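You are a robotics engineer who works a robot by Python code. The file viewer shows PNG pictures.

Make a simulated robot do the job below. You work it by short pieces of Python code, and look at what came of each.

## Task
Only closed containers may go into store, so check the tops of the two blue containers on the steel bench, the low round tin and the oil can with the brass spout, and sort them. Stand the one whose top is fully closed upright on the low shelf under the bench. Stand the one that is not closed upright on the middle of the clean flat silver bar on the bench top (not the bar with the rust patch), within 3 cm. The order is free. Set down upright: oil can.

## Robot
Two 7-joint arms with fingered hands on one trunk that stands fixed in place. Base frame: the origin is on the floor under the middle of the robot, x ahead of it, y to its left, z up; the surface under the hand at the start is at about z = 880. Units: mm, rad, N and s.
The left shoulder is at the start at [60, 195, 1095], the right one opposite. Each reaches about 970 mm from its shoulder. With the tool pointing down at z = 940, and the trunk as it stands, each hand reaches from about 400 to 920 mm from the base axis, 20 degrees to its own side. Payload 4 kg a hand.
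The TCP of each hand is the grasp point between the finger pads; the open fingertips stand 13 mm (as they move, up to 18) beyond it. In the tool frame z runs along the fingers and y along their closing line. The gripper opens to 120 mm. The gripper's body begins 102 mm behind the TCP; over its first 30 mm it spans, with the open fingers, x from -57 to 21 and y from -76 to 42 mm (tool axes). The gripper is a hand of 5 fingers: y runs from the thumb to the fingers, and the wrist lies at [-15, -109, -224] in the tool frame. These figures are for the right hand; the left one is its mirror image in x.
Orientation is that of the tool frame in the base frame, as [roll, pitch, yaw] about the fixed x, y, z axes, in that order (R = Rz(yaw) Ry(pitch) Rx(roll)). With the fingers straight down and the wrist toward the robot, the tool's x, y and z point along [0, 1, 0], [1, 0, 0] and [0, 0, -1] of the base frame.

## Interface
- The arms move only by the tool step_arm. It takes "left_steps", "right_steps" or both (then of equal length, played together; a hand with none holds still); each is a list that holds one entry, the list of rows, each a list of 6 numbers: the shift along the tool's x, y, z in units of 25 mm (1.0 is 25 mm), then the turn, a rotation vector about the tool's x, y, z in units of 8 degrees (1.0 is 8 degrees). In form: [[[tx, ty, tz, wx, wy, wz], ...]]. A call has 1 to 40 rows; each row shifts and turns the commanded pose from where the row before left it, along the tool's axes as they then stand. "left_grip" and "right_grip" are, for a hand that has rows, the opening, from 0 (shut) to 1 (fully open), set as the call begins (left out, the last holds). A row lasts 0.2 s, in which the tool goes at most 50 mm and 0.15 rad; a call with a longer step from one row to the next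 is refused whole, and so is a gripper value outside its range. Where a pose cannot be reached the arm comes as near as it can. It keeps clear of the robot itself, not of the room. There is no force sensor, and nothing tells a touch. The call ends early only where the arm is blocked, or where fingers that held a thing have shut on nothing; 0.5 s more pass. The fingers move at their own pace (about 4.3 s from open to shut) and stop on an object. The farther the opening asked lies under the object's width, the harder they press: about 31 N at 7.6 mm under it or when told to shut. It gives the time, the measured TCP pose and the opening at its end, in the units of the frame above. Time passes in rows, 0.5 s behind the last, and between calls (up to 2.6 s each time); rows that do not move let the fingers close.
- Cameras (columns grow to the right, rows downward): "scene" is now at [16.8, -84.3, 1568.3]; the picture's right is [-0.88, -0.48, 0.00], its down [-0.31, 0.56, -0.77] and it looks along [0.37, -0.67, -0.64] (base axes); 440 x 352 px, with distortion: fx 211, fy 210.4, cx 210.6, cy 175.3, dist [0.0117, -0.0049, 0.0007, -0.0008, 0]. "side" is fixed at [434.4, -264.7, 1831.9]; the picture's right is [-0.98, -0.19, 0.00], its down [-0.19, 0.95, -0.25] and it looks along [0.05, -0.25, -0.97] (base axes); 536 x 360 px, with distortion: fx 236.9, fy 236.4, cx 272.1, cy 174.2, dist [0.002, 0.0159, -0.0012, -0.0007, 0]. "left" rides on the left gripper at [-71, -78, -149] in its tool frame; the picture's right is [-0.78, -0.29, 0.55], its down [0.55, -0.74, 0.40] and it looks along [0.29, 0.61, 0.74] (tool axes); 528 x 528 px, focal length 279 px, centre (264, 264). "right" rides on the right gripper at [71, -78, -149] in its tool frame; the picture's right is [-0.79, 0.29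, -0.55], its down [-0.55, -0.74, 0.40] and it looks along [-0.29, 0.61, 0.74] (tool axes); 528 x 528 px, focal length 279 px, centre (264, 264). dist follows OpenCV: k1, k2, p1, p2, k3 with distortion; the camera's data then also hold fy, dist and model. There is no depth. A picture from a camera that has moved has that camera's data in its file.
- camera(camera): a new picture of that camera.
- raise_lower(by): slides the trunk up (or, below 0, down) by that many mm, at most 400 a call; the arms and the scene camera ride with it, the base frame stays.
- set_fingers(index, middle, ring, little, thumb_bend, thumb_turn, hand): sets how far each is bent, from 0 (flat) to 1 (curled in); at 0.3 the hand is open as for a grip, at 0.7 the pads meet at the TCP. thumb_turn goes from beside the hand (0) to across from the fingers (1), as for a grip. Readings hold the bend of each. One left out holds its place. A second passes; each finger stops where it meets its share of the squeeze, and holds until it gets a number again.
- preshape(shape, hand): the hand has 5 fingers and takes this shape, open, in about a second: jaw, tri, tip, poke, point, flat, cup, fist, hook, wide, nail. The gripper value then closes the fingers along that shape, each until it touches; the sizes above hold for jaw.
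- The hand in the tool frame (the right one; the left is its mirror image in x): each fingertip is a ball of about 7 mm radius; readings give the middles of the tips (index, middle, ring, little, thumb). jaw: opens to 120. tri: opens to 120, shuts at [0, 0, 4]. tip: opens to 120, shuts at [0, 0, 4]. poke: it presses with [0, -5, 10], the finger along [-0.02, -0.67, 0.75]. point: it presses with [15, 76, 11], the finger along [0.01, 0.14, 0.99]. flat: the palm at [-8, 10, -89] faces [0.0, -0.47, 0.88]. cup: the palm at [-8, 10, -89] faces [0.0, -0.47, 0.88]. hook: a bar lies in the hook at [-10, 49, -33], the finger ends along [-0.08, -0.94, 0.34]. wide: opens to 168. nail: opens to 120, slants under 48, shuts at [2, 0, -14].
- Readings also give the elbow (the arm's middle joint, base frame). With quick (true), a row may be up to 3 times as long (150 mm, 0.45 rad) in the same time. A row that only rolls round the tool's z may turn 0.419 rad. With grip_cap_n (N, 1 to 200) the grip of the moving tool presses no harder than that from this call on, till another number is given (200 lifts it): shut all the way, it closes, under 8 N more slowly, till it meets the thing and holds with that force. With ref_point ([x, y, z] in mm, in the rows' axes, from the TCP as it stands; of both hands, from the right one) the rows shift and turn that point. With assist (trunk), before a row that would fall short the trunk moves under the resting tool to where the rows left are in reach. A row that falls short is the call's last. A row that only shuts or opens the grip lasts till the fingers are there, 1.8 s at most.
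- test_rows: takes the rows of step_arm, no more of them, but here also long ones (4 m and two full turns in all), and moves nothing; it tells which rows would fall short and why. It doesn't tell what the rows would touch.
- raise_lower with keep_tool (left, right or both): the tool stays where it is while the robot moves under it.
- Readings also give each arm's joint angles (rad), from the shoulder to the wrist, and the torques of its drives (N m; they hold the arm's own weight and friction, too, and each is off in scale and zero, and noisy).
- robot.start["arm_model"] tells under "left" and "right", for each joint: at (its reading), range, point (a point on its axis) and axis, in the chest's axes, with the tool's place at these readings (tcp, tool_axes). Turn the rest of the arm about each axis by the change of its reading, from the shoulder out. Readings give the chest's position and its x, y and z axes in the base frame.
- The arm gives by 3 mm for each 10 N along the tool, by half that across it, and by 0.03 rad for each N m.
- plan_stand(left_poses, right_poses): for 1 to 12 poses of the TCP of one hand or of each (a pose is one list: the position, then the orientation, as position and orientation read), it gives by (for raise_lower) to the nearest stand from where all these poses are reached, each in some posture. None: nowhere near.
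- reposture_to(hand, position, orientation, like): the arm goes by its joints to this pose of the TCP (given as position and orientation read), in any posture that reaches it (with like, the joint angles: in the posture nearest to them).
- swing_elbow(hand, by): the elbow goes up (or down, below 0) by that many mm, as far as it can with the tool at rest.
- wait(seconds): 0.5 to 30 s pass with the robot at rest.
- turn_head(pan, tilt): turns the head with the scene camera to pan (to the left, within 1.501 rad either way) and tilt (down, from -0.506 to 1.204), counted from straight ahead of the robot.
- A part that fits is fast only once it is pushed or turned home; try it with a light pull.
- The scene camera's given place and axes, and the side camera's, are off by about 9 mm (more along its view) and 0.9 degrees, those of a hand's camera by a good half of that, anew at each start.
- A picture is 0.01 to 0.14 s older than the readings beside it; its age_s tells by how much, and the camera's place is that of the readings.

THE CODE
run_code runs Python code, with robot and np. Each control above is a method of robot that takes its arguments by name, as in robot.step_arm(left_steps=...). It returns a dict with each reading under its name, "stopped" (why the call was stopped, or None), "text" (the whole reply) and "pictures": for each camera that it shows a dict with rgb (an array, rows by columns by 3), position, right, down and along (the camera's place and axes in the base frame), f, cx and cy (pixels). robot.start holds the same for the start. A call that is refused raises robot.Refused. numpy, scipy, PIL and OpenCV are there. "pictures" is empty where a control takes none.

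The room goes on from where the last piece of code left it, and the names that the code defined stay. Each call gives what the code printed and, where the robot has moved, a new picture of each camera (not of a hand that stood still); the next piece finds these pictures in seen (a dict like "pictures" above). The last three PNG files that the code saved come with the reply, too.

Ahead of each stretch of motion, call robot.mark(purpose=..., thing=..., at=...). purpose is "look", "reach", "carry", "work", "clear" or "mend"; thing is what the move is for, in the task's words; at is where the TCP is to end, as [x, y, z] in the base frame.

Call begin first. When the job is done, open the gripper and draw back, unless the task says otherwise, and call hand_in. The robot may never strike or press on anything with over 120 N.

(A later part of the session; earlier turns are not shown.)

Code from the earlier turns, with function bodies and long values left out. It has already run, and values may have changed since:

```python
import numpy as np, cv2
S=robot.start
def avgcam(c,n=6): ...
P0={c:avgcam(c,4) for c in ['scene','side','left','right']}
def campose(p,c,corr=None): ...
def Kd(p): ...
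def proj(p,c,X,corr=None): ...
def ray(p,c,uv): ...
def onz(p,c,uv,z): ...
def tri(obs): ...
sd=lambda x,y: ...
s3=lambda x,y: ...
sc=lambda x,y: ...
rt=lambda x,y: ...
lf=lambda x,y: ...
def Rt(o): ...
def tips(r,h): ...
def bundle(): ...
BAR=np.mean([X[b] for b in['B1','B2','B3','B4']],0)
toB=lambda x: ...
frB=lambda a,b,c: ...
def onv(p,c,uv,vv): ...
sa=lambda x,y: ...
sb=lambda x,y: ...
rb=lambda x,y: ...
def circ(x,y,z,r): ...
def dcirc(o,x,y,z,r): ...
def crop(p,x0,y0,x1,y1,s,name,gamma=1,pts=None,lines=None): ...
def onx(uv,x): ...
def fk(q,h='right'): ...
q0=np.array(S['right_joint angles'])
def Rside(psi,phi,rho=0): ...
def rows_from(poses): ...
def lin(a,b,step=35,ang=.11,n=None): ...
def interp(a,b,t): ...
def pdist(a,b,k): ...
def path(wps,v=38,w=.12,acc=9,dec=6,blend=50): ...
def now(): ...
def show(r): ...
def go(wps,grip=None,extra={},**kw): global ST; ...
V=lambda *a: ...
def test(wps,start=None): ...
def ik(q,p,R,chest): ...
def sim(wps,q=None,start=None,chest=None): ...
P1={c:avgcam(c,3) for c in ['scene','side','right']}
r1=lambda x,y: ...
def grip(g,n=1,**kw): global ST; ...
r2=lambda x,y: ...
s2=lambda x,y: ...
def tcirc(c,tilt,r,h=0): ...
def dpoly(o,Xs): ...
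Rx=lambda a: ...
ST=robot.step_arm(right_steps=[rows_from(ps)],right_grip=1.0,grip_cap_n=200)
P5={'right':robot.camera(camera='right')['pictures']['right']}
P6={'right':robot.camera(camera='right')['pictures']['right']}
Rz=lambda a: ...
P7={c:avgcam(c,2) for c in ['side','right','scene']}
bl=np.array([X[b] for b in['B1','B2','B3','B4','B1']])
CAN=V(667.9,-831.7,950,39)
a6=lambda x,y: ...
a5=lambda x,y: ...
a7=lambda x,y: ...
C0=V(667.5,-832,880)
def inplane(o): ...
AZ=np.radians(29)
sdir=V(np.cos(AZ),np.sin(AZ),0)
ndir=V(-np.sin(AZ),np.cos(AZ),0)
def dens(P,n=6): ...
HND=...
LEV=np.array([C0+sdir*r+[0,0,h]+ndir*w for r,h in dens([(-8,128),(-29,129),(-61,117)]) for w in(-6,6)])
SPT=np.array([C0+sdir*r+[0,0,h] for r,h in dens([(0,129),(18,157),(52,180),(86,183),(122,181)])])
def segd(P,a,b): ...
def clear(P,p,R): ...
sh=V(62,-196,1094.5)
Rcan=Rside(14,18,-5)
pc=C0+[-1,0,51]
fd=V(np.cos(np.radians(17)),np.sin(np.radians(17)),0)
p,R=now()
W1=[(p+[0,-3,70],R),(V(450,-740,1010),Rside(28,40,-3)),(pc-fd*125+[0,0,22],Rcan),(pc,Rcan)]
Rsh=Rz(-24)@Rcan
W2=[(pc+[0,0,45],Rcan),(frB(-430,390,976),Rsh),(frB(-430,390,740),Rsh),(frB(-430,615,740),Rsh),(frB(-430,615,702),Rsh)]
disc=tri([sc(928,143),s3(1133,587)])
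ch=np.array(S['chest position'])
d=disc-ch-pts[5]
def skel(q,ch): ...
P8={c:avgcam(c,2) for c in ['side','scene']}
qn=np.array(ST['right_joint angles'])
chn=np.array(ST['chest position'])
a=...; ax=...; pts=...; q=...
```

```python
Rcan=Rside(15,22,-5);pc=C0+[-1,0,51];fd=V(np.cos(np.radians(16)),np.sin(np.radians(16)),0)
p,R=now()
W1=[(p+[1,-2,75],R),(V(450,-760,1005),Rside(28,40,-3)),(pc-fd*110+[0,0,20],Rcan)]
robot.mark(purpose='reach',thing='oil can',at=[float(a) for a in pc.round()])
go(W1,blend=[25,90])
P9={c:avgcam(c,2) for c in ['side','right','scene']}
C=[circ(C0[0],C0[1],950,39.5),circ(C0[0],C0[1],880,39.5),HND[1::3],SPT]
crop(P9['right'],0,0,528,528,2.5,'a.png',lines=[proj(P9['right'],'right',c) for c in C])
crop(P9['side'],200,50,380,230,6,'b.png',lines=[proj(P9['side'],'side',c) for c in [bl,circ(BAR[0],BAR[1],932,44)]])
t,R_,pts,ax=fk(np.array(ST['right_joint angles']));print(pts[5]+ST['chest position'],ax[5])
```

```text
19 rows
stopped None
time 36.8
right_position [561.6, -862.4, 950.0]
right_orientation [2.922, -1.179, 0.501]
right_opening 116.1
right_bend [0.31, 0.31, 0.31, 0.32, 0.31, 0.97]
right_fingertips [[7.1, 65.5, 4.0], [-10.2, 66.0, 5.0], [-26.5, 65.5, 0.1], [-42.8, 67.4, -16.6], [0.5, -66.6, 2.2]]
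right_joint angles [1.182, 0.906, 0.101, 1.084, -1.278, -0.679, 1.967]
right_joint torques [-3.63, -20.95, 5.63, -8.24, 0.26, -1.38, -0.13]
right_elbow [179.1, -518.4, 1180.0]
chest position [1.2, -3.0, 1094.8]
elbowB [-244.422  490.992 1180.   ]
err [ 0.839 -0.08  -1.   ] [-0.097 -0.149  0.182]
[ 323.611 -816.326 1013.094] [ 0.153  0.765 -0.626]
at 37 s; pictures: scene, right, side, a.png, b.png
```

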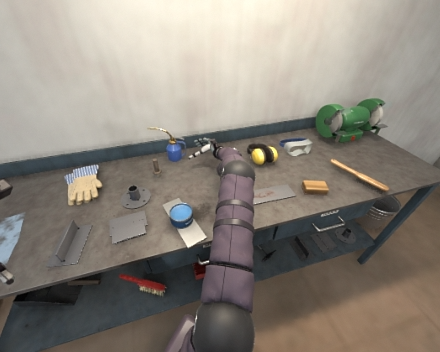

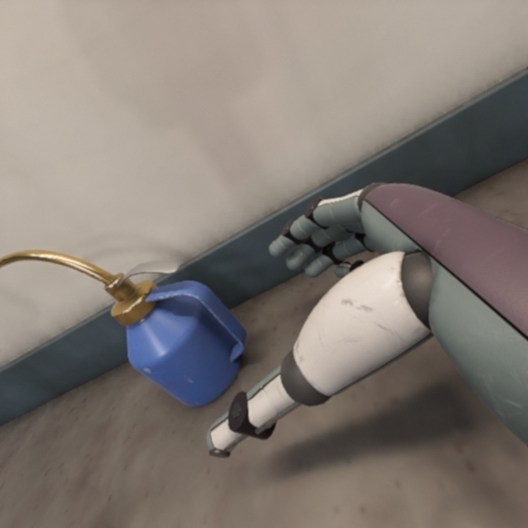

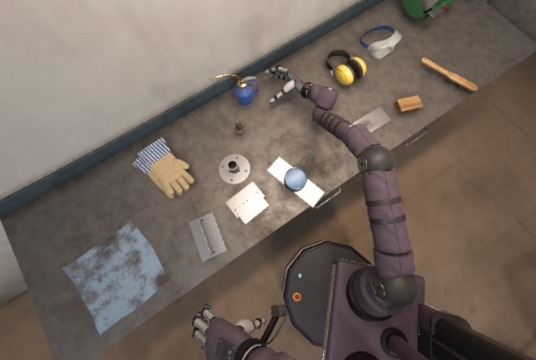

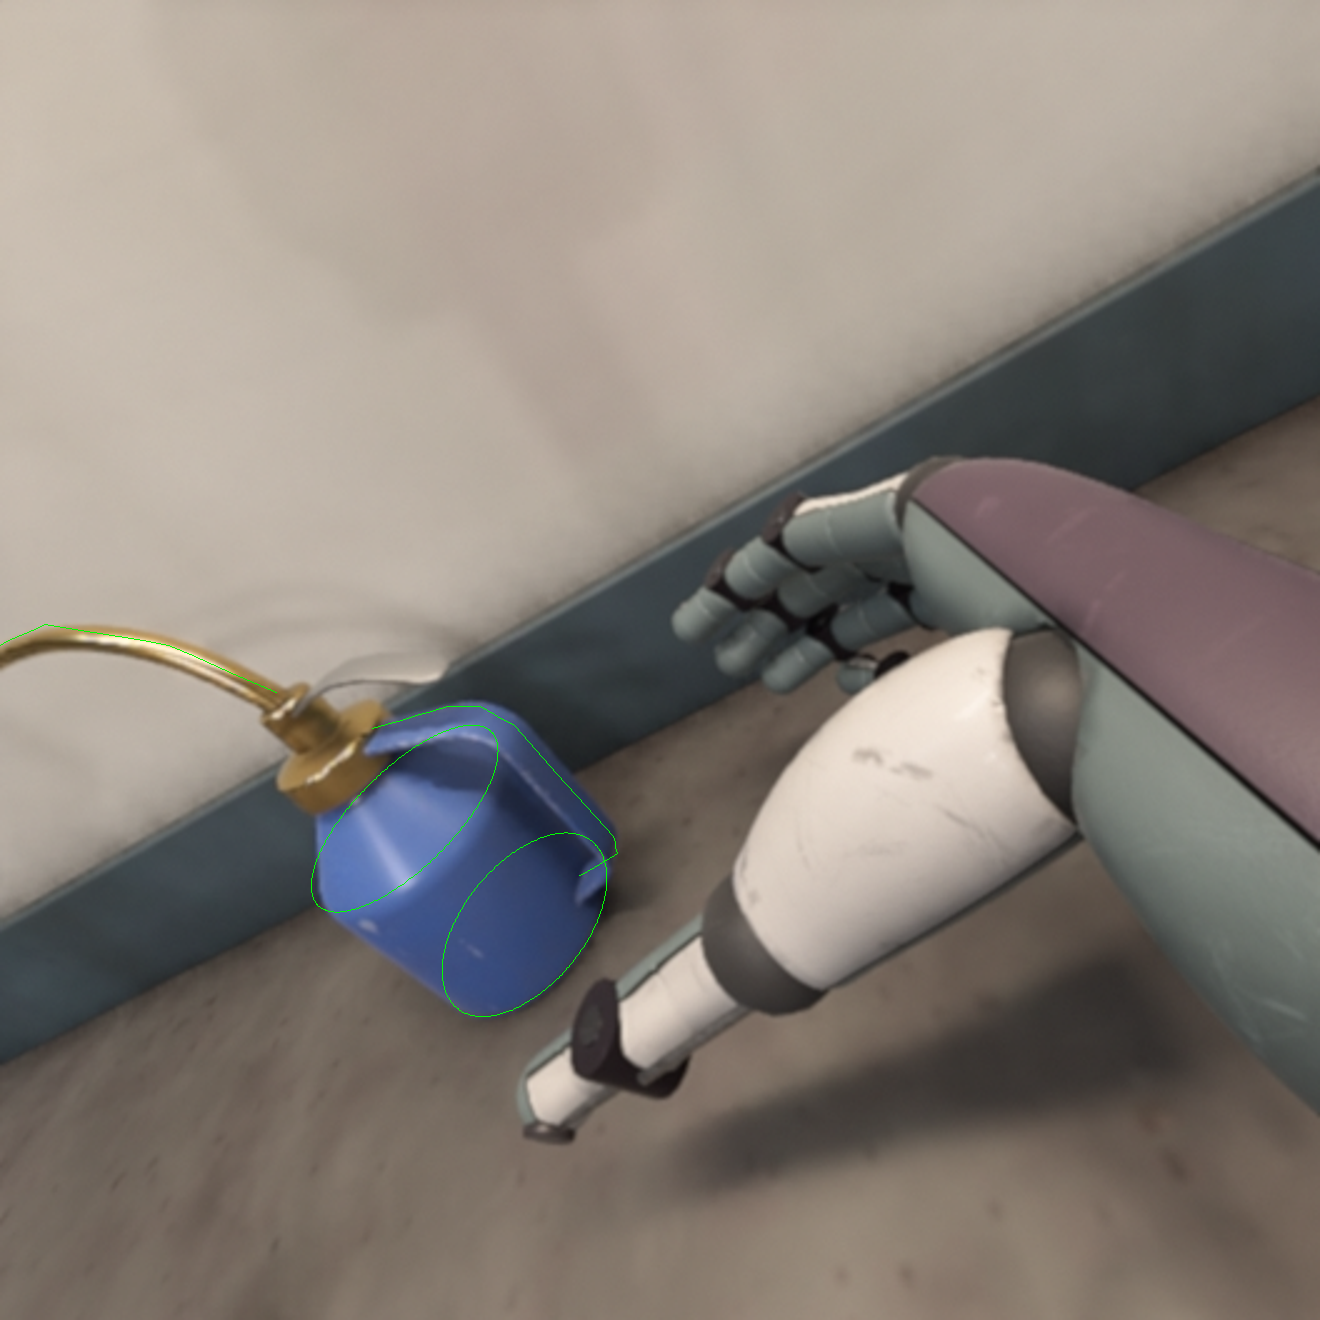

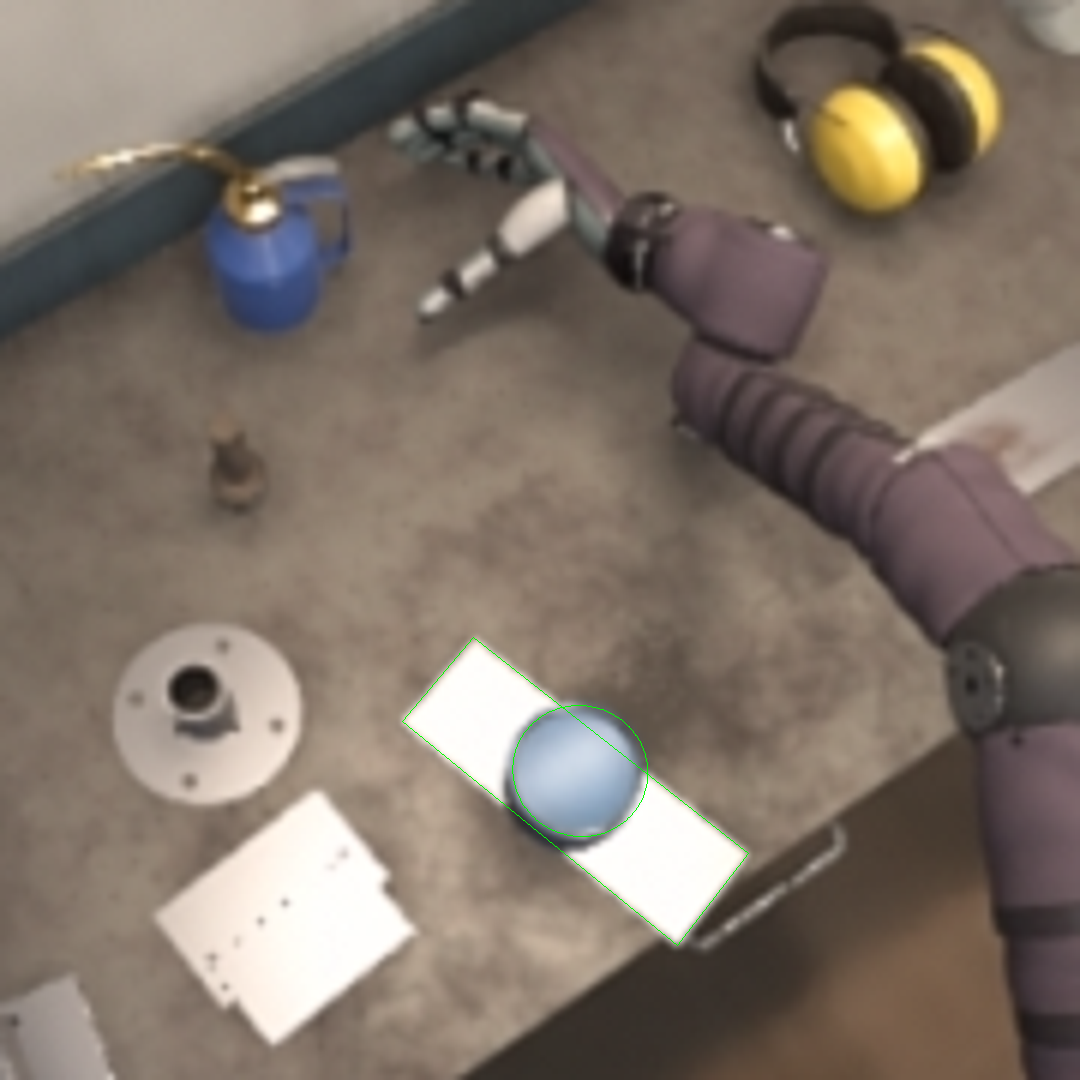

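```python
go([(pc-fd*45+[0,0,2],Rcan),(pc,Rcan)],grip=.85,v=22,dec=4,blend=30)
print(tips(ST,'right'))
PA={c:avgcam(c,1) for c in ['side','right']}
crop(PA['right'],60,80,460,480,3,'a.png',lines=[proj(PA['right'],'right',c) for c in C],pts=proj(PA['right'],'right',tips(ST,'right')))
crop(PA['side'],210,55,330,145,9,'b.png')
```

```text
9 rows
stopped None
time 39.0
right_position [666.6, -831.2, 932.9]
right_orientation [2.93, -1.18, 0.489]
right_opening 102.6
right_bend [0.36, 0.36, 0.36, 0.36, 0.36, 0.98]
right_fingertips [[6.7, 58.3, 5.3], [-10.7, 59.0, 4.8], [-26.8, 58.6, 0.3], [-42.7, 60.7, -15.5], [-0.2, -58.6, 4.4]]
right_joint angles [1.025, 1.059, 0.127, 0.869, -1.237, -0.51, 1.958]
right_joint torques [-4.86, -21.45, 5.33, -8.36, 0.02, -1.36, -0.12]
right_elbow [230.8, -503.1, 1134.6]
chest position [1.5, -3.0, 1094.8]
elbowB [-197.283  517.163 1134.6  ]
err [0.1 0.8 1.9] [ 0.084 -0.117 -0.082]
[[ 690.387 -884.371  941.785]
 [ 684.289 -888.272  925.939]
 [ 674.724 -891.848  912.697]
 [ 655.814 -900.477  904.048]
 [ 653.611 -774.259  926.388]]
at 39 s; pictures: scene, right, side, a.png, b.png
```

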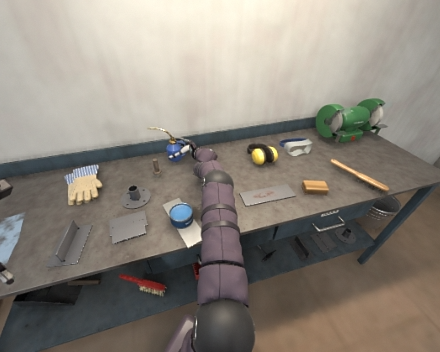

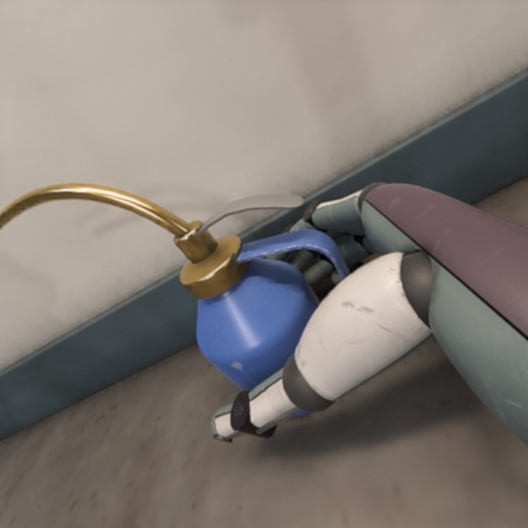

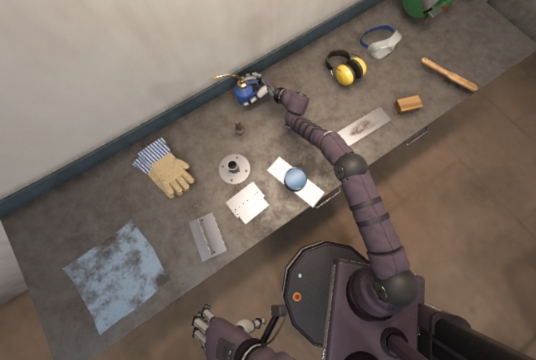

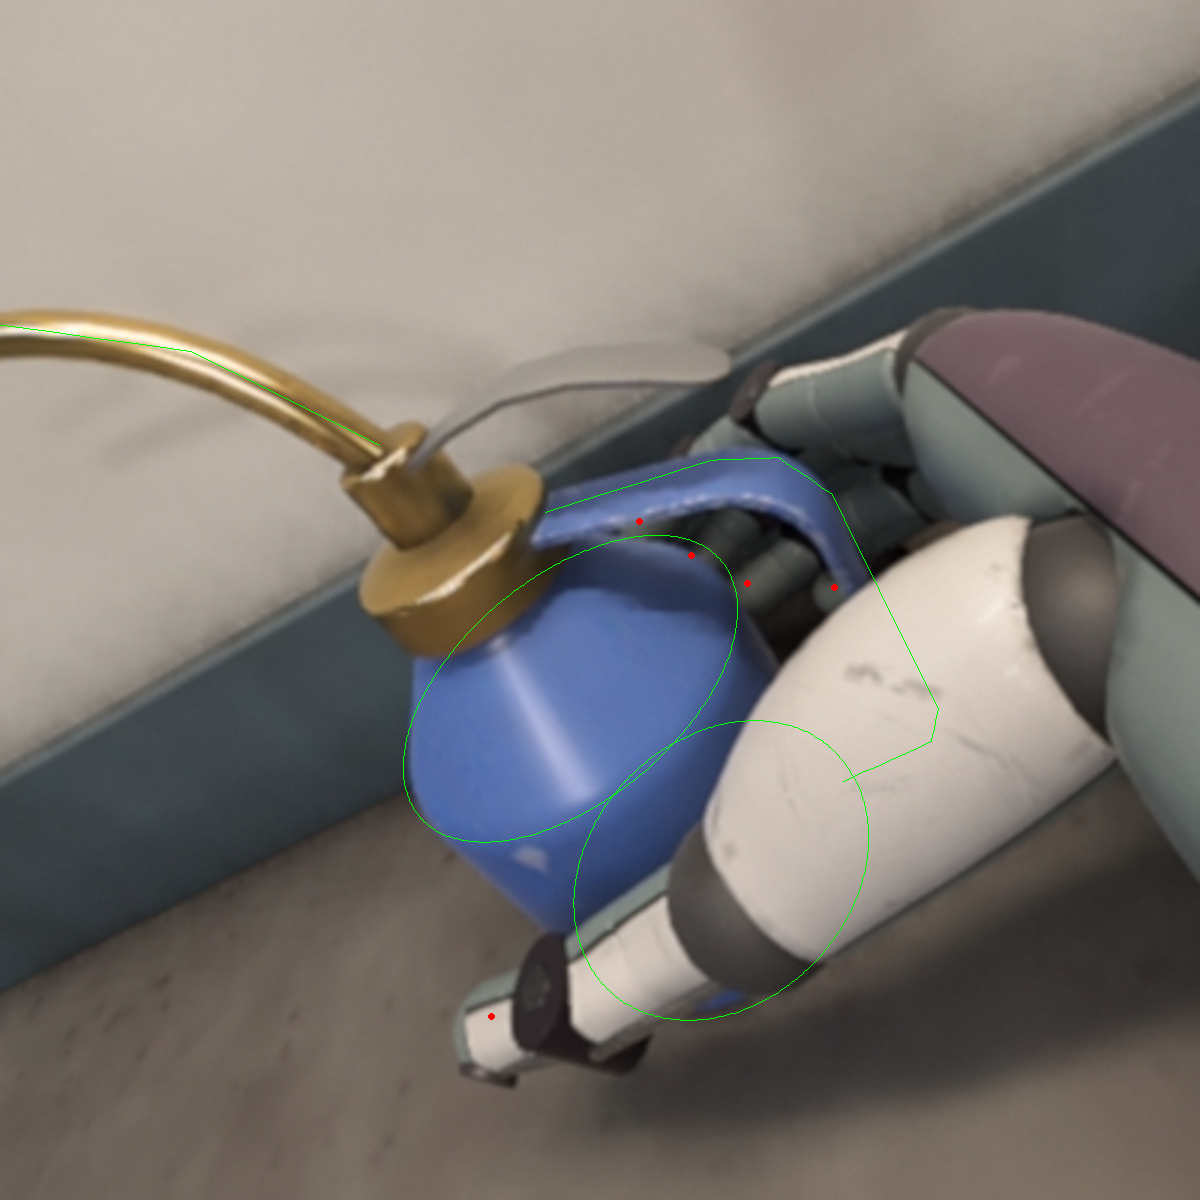

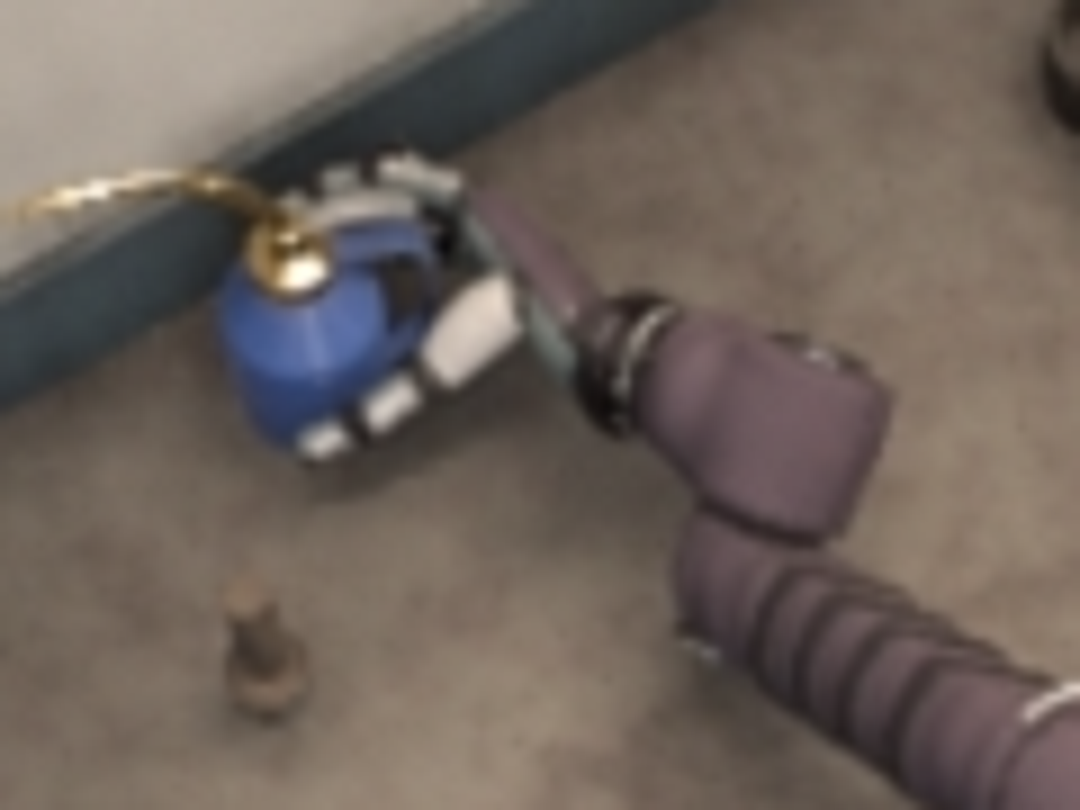

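```python
grip(0.59)
print(tips(ST,'right'))
PB={c:avgcam(c,1) for c in ['side','right']}
Gp,GR=now()
crop(PB['right'],60,80,460,480,3,'a.png',lines=[proj(PB['right'],'right',c) for c in C],pts=proj(PB['right'],'right',tips(ST,'right')))
```

```text
stopped None
time 40.6
right_position [666.6, -831.6, 933.0]
right_orientation [2.93, -1.18, 0.489]
right_opening 71.7
right_bend [0.45, 0.45, 0.47, 0.49, 0.47, 1.0]
right_fingertips [[6.5, 43.7, 5.2], [-11.0, 44.5, 4.4], [-27.1, 42.0, 0.0], [-42.5, 41.2, -15.3], [-0.4, -41.6, 4.3]]
right_joint angles [1.025, 1.059, 0.129, 0.869, -1.237, -0.51, 1.958]
right_joint torques [-4.82, -21.63, 5.37, -8.13, 0.0, -1.53, -0.12]
right_elbow [230.8, -503.1, 1134.6]
chest position [1.6, -3.0, 1094.8]
elbowB [-197.283  517.163 1134.6  ]
[[ 686.027 -870.897  940.569]
 [ 679.655 -874.983  924.751]
 [ 669.576 -876.531  911.303]
 [ 650.448 -882.184  902.698]
 [ 658.347 -790.943  927.701]]
at 41 s; pictures: scene, right, side, a.png
```

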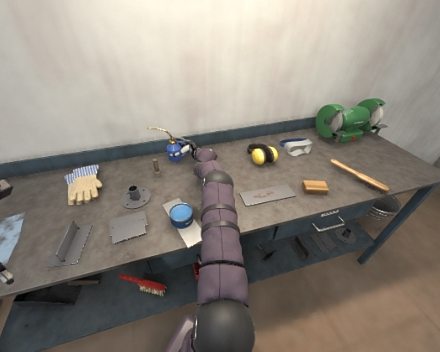

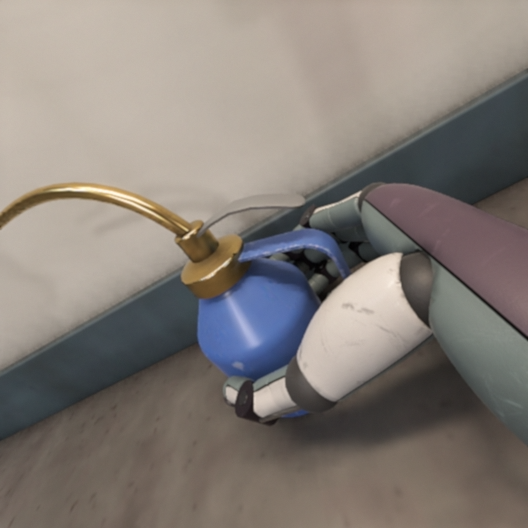

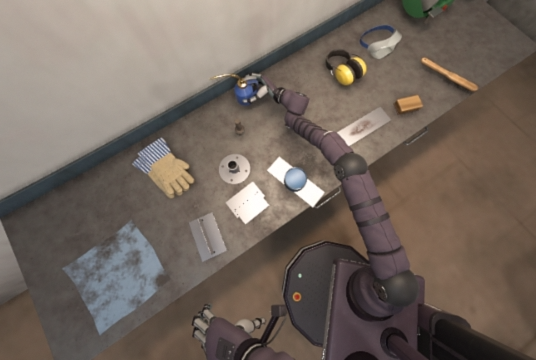

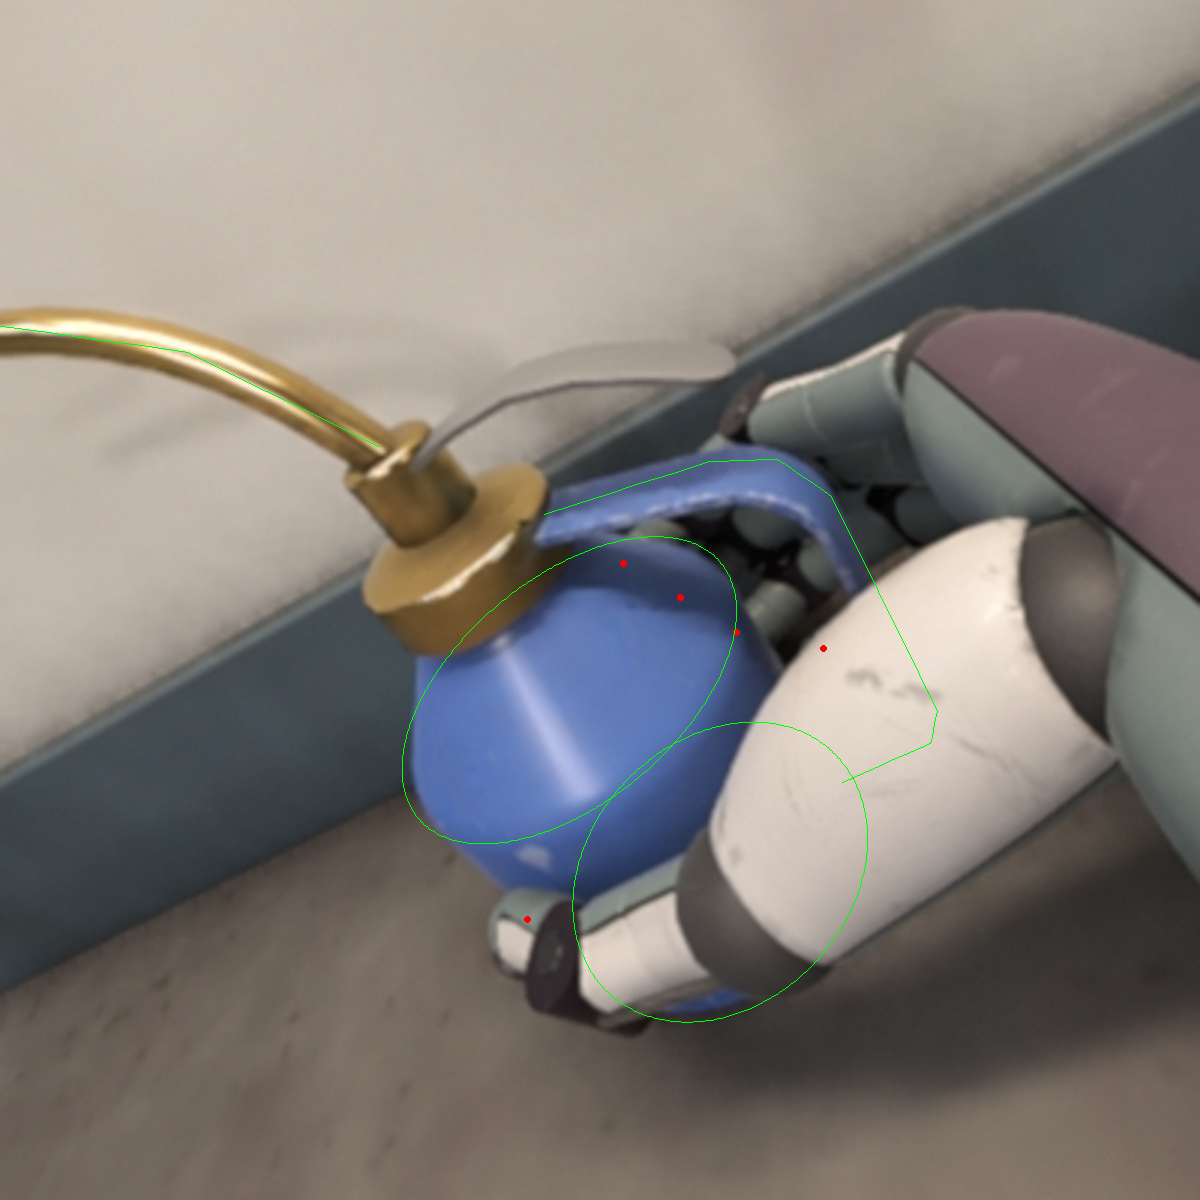

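```python
grip(0.555)
if ST['right_opening']>68:
    robot.mark(purpose='carry',thing='oil can',at=[138,-738,303])
    p,R=now();Gp,GR=p,R
    go([(p+[-2,2,25],R),(p+frB(-22,-45,45),R)],v=16,blend=14)
def canlines(p,R): return [(c-Gp)@GR@R.T+p for c in C]
PC={c:avgcam(c,1) for c in ['side','right']}
crop(PC['right'],60,80,460,480,3,'a.png',lines=[proj(PC['right'],'right',c) for c in canlines(*now())],pts=proj(PC['right'],'right',tips(ST,'right')))
```

```text
stopped None
time 41.5
right_position [666.5, -831.4, 933.1]
right_orientation [2.926, -1.179, 0.492]
right_opening 70.2
right_bend [0.46, 0.46, 0.48, 0.5, 0.47, 1.0]
right_fingertips [[6.5, 43.7, 5.2], [-11.2, 42.7, 5.0], [-28.1, 40.6, -0.3], [-43.5, 39.2, -15.1], [-0.4, -41.6, 4.3]]
right_joint angles [1.025, 1.059, 0.129, 0.869, -1.237, -0.51, 1.958]
right_joint torques [-4.74, -21.33, 5.41, -8.37, 0.02, -1.57, -0.08]
right_elbow [230.8, -503.1, 1134.6]
chest position [1.5, -3.0, 1094.8]
elbowB [-197.283  517.163 1134.6  ]
7 rows
stopped None
time 43.3
right_position [617.8, -816.3, 977.9]
right_orientation [2.932, -1.18, 0.485]
right_opening 69.9
right_bend [0.46, 0.46, 0.48, 0.5, 0.48, 1.0]
right_fingertips [[5.4, 42.9, 5.3], [-10.4, 43.8, 5.1], [-28.1, 40.6, -0.3], [-43.5, 39.2, -15.1], [-0.4, -41.6, 4.3]]
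right_joint angles [1.07, 0.81, 0.126, 1.215, -1.098, -0.571, 1.808]
right_joint torques [-4.29, -22.84, 6.67, -9.19, -0.01, -2.71, 0.25]
right_elbow [197.4, -499.9, 1216.2]
chest position [1.5, -3.2, 1094.8]
elbowB [-218.4    491.089 1216.2  ]
err [-1.177 -0.73  -0.2  ] [ 0.143  0.011 -0.083]
at 43 s; pictures: scene, right, side, a.png
```

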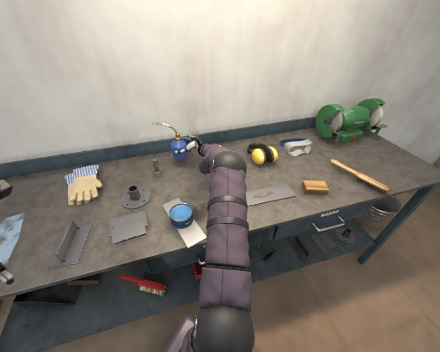

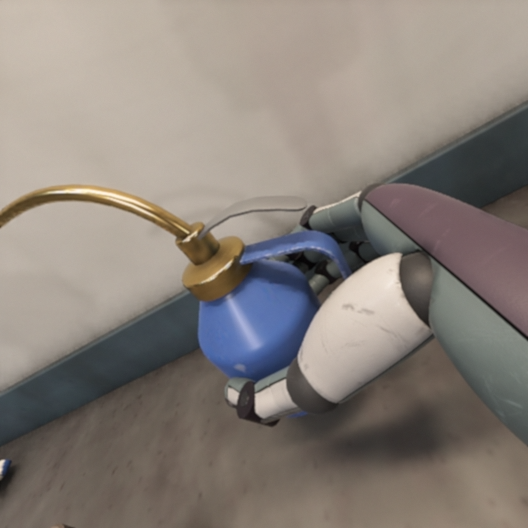

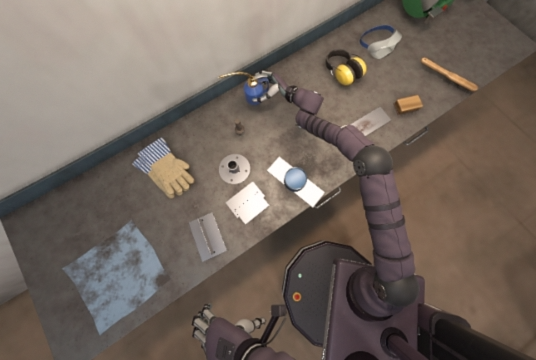

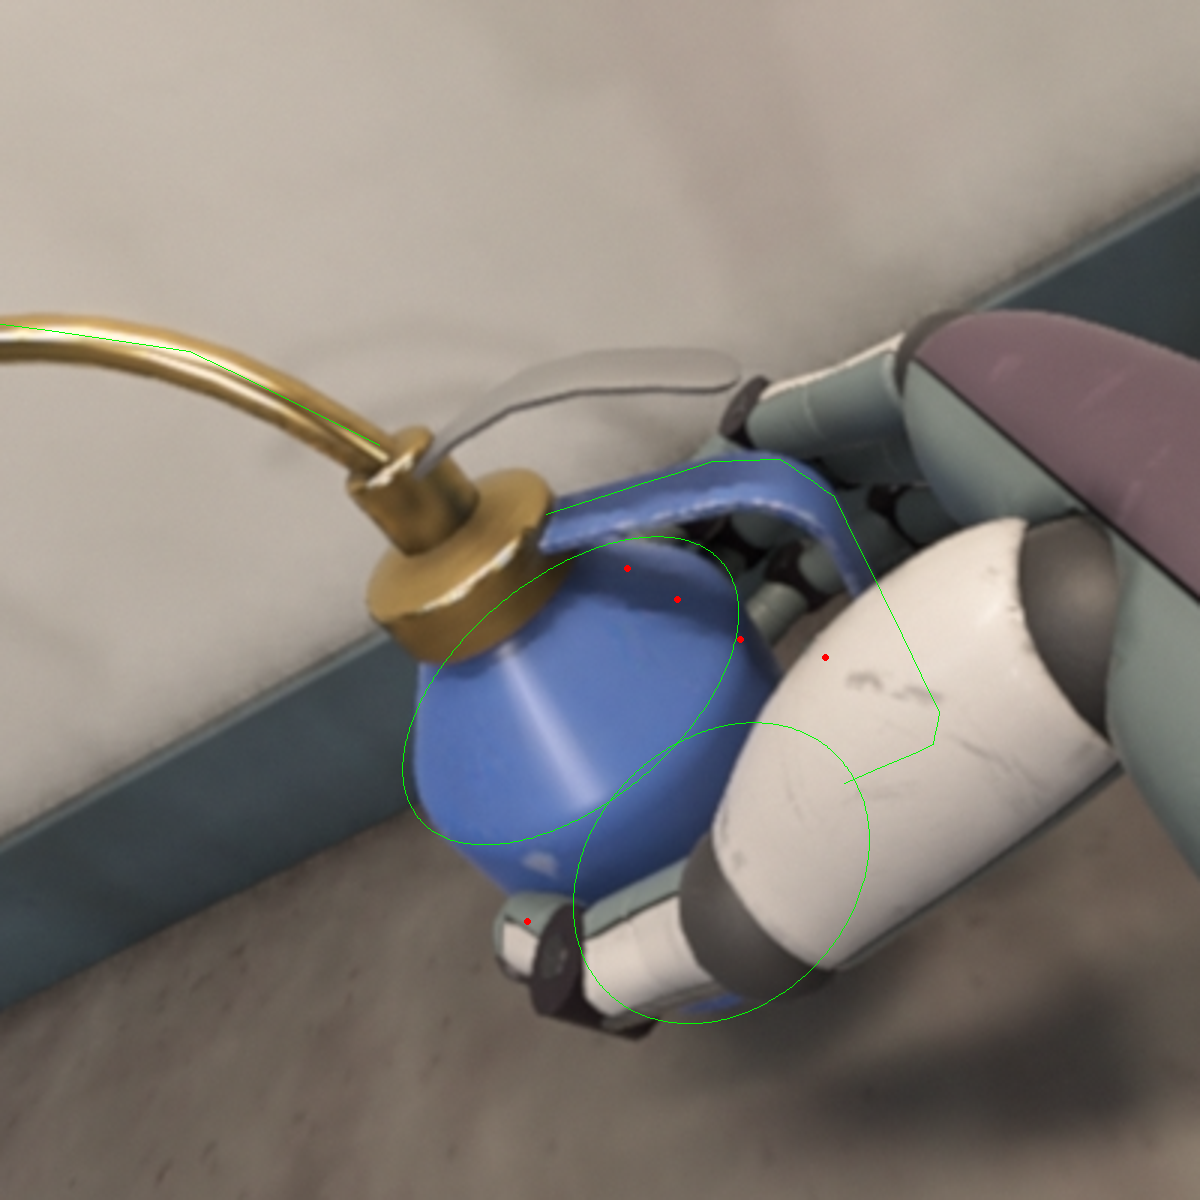

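```python
print('bin base',[onz(*lf(*q),0).round() for q in [(640,1405),(720,1480),(745,1570)]],'rim',[[onz(*lf(*q),z).round() for q in [(280,1466),(355,1570)]] for z in (500,700,880)])
print('left tips B',[toB(t).round() for t in tips(ST,'left')])
Rsh=Rz(-28)@Rcan
W2=[(frB(-330,700,985),Rz(-14)@Rcan),(frB(-440,378,985),Rsh),(frB(-440,378,760),Rsh),(frB(-430,615,740),Rsh),(frB(-430,615,702),Rsh)]
test(W2);sim(W2)
ps=path([now()]+W2[:3],v=34,blend=[100,55],acc=7,dec=7)
for p,R in ps:
    A=np.array([toB(x) for x in np.concatenate(canlines(p,R))[::3]]);over=A[A[:,1]>490]
    print(toB(p).round(),'maxv',A[:,1].max().round(),'min z over bench',over[:,2].min().round() if len(over) else None)
```

```text
bin base [array([ 593., 1077.,    0.]), array([454., 939.,  -0.]), array([342., 925.,   0.])] rim [[array([ 643., 1281.,  500.]), array([ 494., 1109.,  500.])], [array([587., 941., 700.]), array([474., 810., 700.])], [array([537., 634., 880.]), array([456., 541., 880.])]]
left tips B [array([ 340.,  442., 1184.]), array([ 352.,  430., 1185.]), array([ 365.,  419., 1190.]), array([ 376.,  409., 1209.]), array([ 250.,  342., 1188.])]
every row is in reach
right fingertips at the last pose, as now bent (base frame): [[136.0, -783.0, 709.0], [130.0, -784.0, 694.0], [119.0, -780.0, 680.0], [100.0, -776.0, 671.0], [149.0, -700.0, 697.0]]
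[ 268. -726.  985.] [ 1.44  0.28 -0.08  2.23 -0.94 -1.13  1.51] 0.0 elbB [-256.  357. 1359.] wrB [-409.  472. 1046.]
[ -39. -579.  985.] [ 1.99  0.35 -0.49  2.46 -1.47 -1.73  1.43] 0.0 elbB [-319.  289. 1350.] wrB [-462.  138. 1046.]
[ -39. -579.  760.] [ 2.02  1.   -0.27  2.15 -1.23 -1.81  1.13] 0.0 elbB [-427.  301. 1149.] wrB [-462.  138.  821.]
[ 138. -738.  740.] [ 1.71  0.94 -0.    1.95 -0.8  -1.42  1.23] 0.0 elbB [-374.  394. 1159.] wrB [-452.  375.  801.]
[ 138. -738.  702.] [ 1.71  1.04  0.01  1.86 -0.8  -1.42  1.22] 0.0 elbB [-379.  395. 1122.] wrB [-452.  375.  763.]
[-150. 1013.  978.] maxv 1053.0 min z over bench 925.0
[-152. 1009.  978.] maxv 1050.0 min z over bench 925.0
[-157. 1000.  978.] maxv 1040.0 min z over bench 925.0
[-166.  984.  979.] maxv 1025.0 min z over bench 925.0
[-178.  963.  979.] maxv 1004.0 min z over bench 926.0
[-194.  936.  980.] maxv 976.0 min z over bench 926.0
[-211.  907.  980.] maxv 950.0 min z over bench 927.0
[-227.  878.  981.] maxv 924.0 min z over bench 928.0
[-244.  849.  982.] maxv 897.0 min z over bench 928.0
[-260.  821.  982.] maxv 871.0 min z over bench 929.0
[-277.  792.  983.] maxv 844.0 min z over bench 930.0
[-293.  763.  984.] maxv 818.0 min z over bench 930.0
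[-309.  734.  984.] maxv 790.0 min z over bench 931.0
[-323.  704.  984.] maxv 763.0 min z over bench 931.0
[-336.  673.  985.] maxv 735.0 min z over bench 932.0
[-349.  642.  985.] maxv 706.0 min z over bench 932.0
[-360.  611.  985.] maxv 677.0 min z over bench 932.0
[-371.  580.  985.] maxv 648.0 min z over bench 932.0
[-382.  548.  985.] maxv 619.0 min z over bench 932.0
[-393.  517.  985.] maxv 590.0 min z over bench 932.0
[-403.  486.  985.] maxv 560.0 min z over bench 932.0
[-414.  454.  985.] maxv 531.0 min z over bench 932.0
[-425.  423.  985.] maxv 502.0 min z over bench 1113.0
[-435.  394.  974.] maxv 474.0 min z over bench None
[-440.  379.  945.] maxv 461.0 min z over bench None
[-440.  378.  912.] maxv 460.0 min z over bench None
[-440.  378.  879.] maxv 460.0 min z over bench None
[-440.  378.  845.] maxv 460.0 min z over bench None
[-440.  378.  815.] maxv 460.0 min z over bench None
[-440.  378.  791.] maxv 460.0 min z over bench None
[-440.  378.  774.] maxv 460.0 min z over bench None
[-440.  378.  763.] maxv 460.0 min z over bench None
[-440.  378.  760.] maxv 460.0 min z over bench None
at 43 s; pictures: scene, side
```

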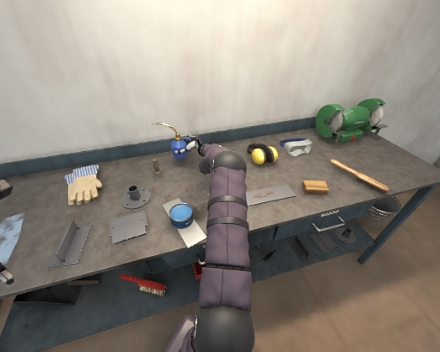

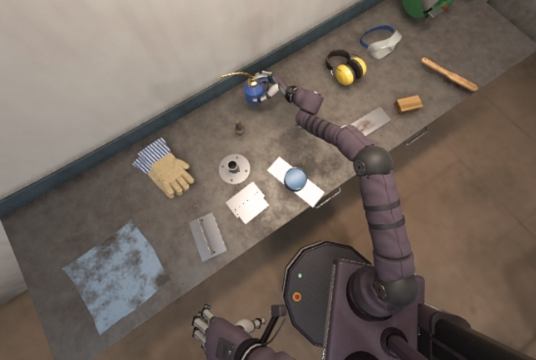

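```python
go(W2[:3],v=34,blend=[100,55],acc=7,dec=7)
PD={c:avgcam(c,1) for c in ['side','right']}
print(toB(now()[0]))
crop(PD['right'],0,0,528,528,2.5,'a.png',gamma=.7,lines=[proj(PD['right'],'right',c) for c in canlines(*now())]+[proj(PD['right'],'right',circ(*frB(-430,615,251),38))])
```

```text
32 rows
stopped None
time 50.8
right_position [-38.6, -581.4, 758.8]
right_orientation [2.922, -1.176, 0.018]
right_opening 69.8
right_bend [0.46, 0.46, 0.48, 0.5, 0.47, 1.0]
right_fingertips [[5.3, 43.6, 3.7], [-12.4, 43.4, 4.2], [-27.2, 40.4, -0.5], [-43.5, 39.2, -15.1], [-0.4, -41.6, 4.3]]
right_joint angles [2.023, 0.995, -0.262, 2.138, -1.239, -1.794, 1.134]
right_joint torques [2.07, -15.24, -2.61, 0.17, 0.42, -2.88, 0.14]
right_elbow [-82.0, -512.2, 1152.5]
chest position [-0.4, -2.0, 1095.8]
elbowB [-422.927  300.342 1152.5  ]
err [-0.051 -2.61  -1.2  ] [-0.158  0.085  0.508]
[-441.898  379.792  758.8  ]
at 51 s; pictures: scene, right, side, a.png
```

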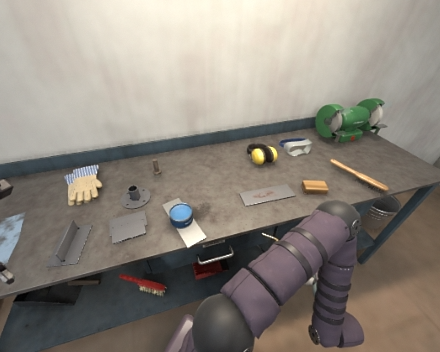

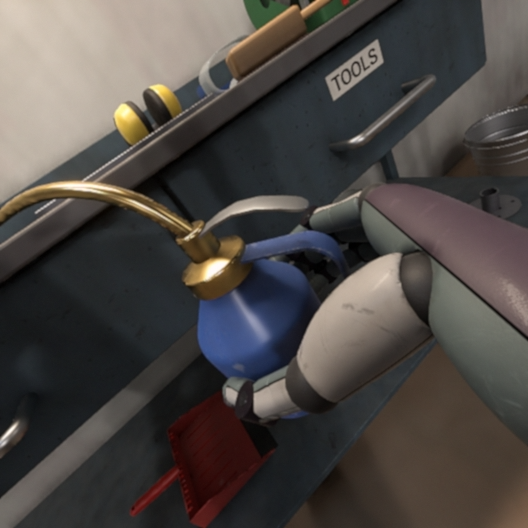

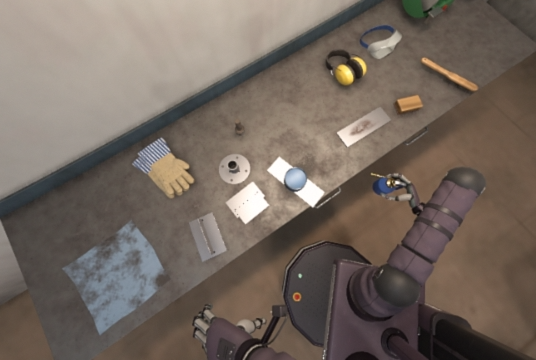

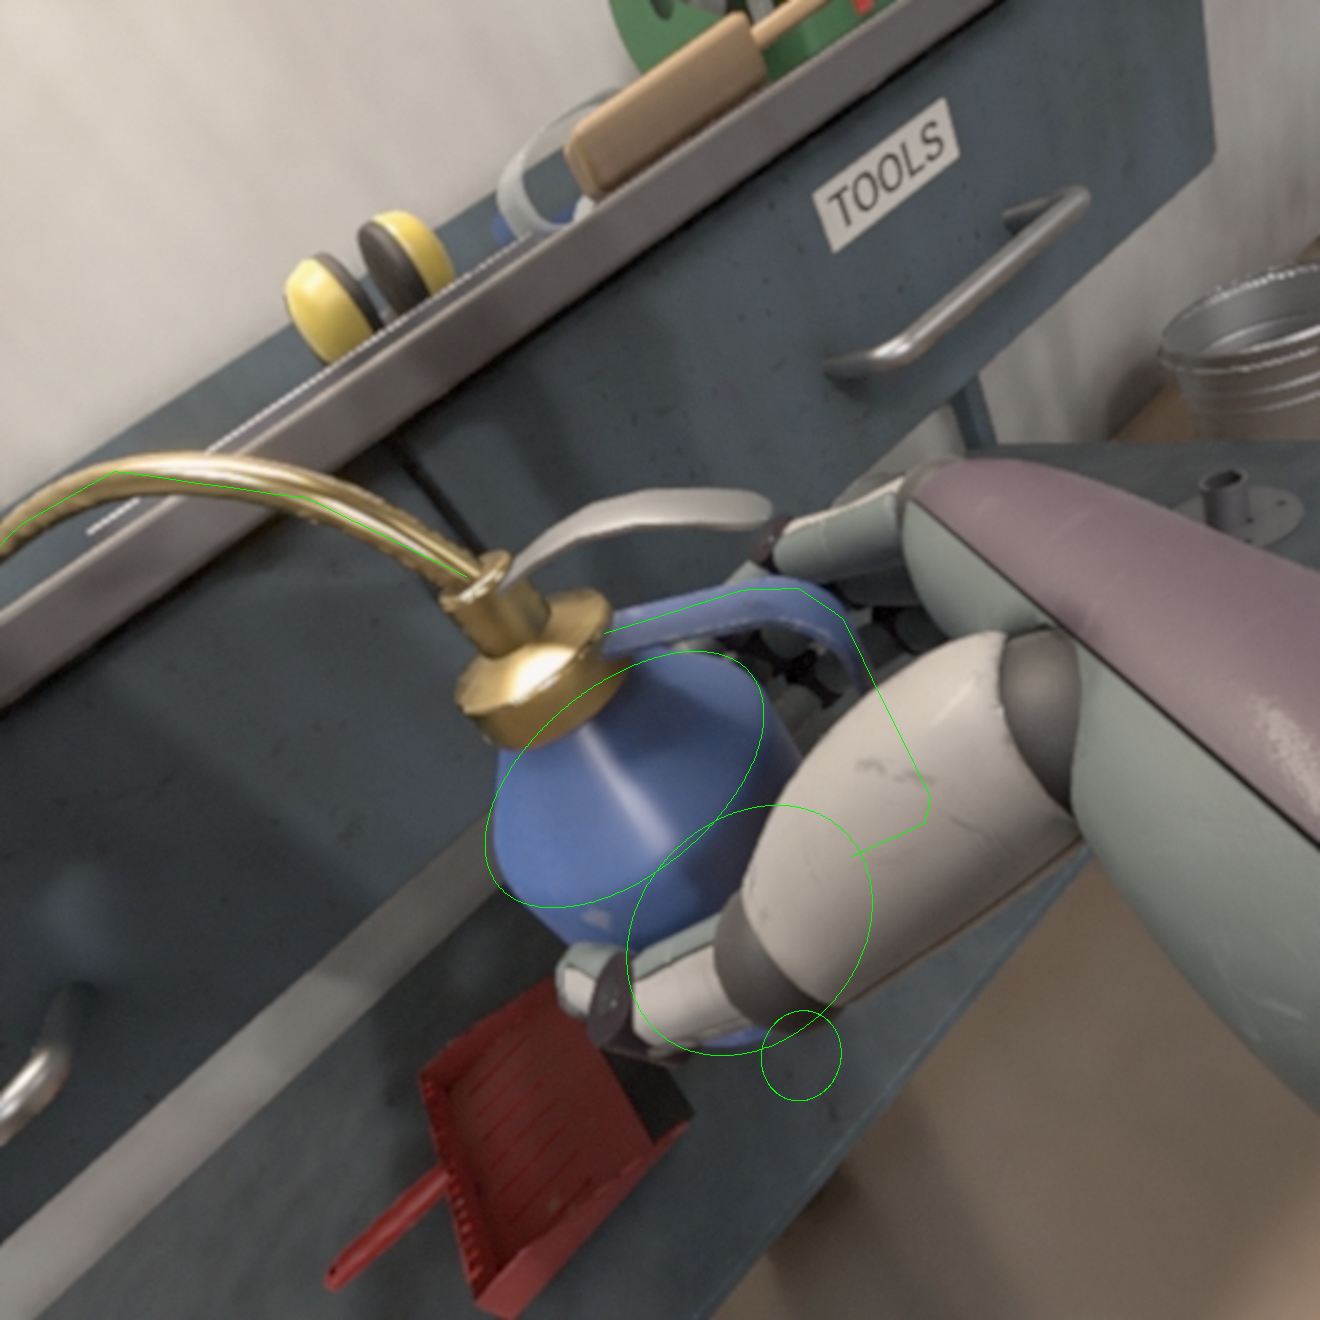

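```python
ST=robot.raise_lower(by=-400);show(ST);print(ST['left_position'])
PE={c:avgcam(c,3) for c in ['side','right','scene','left']}
edge=np.array([frB(u,540,251) for u in np.linspace(-1400,890,80)])
def vis(p,c,Xs):
    o,R=campose(p,c);Y=(Xs-o)@R;return proj(p,c,Xs[Y[:,2]>.4*np.linalg.norm(Y,axis=1)])
crop(PE['right'],0,0,528,528,3,'a.png',gamma=.6,lines=[vis(PE['right'],'right',c) for c in [edge,circ(*frB(-430,615,251),38)]])
crop(PE['scene'],0,100,440,352,3.5,'b.png',gamma=.6,lines=[vis(PE['scene'],'scene',c) for c in [edge,circ(*frB(-430,615,251),38)]])
crop(PE['left'],0,0,528,528,2,'c.png',gamma=.6,lines=[vis(PE['left'],'left',edge)])
```

```text
stopped None
time 56.2
right_position [-39.0, -582.3, 360.2]
right_orientation [2.92, -1.174, 0.018]
right_opening 69.9
right_bend [0.46, 0.46, 0.48, 0.5, 0.47, 1.0]
right_fingertips [[5.3, 43.6, 3.7], [-12.4, 43.4, 4.2], [-28.6, 41.1, 0.0], [-43.5, 39.2, -15.1], [-0.4, -41.6, 4.3]]
right_joint angles [2.026, 0.99, -0.258, 2.142, -1.241, -1.792, 1.136]
right_joint torques [2.55, -15.3, -2.44, 0.02, 0.39, -2.87, 0.16]
right_elbow [-88.7, -512.0, 755.1]
chest position [-0.6, -0.1, 694.5]
elbowB [-427.479  295.421  755.1  ]
[484.6, -58.7, 791.9]
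at 56 s; pictures: scene, right, left, side, a.png, b.png, c.png
```

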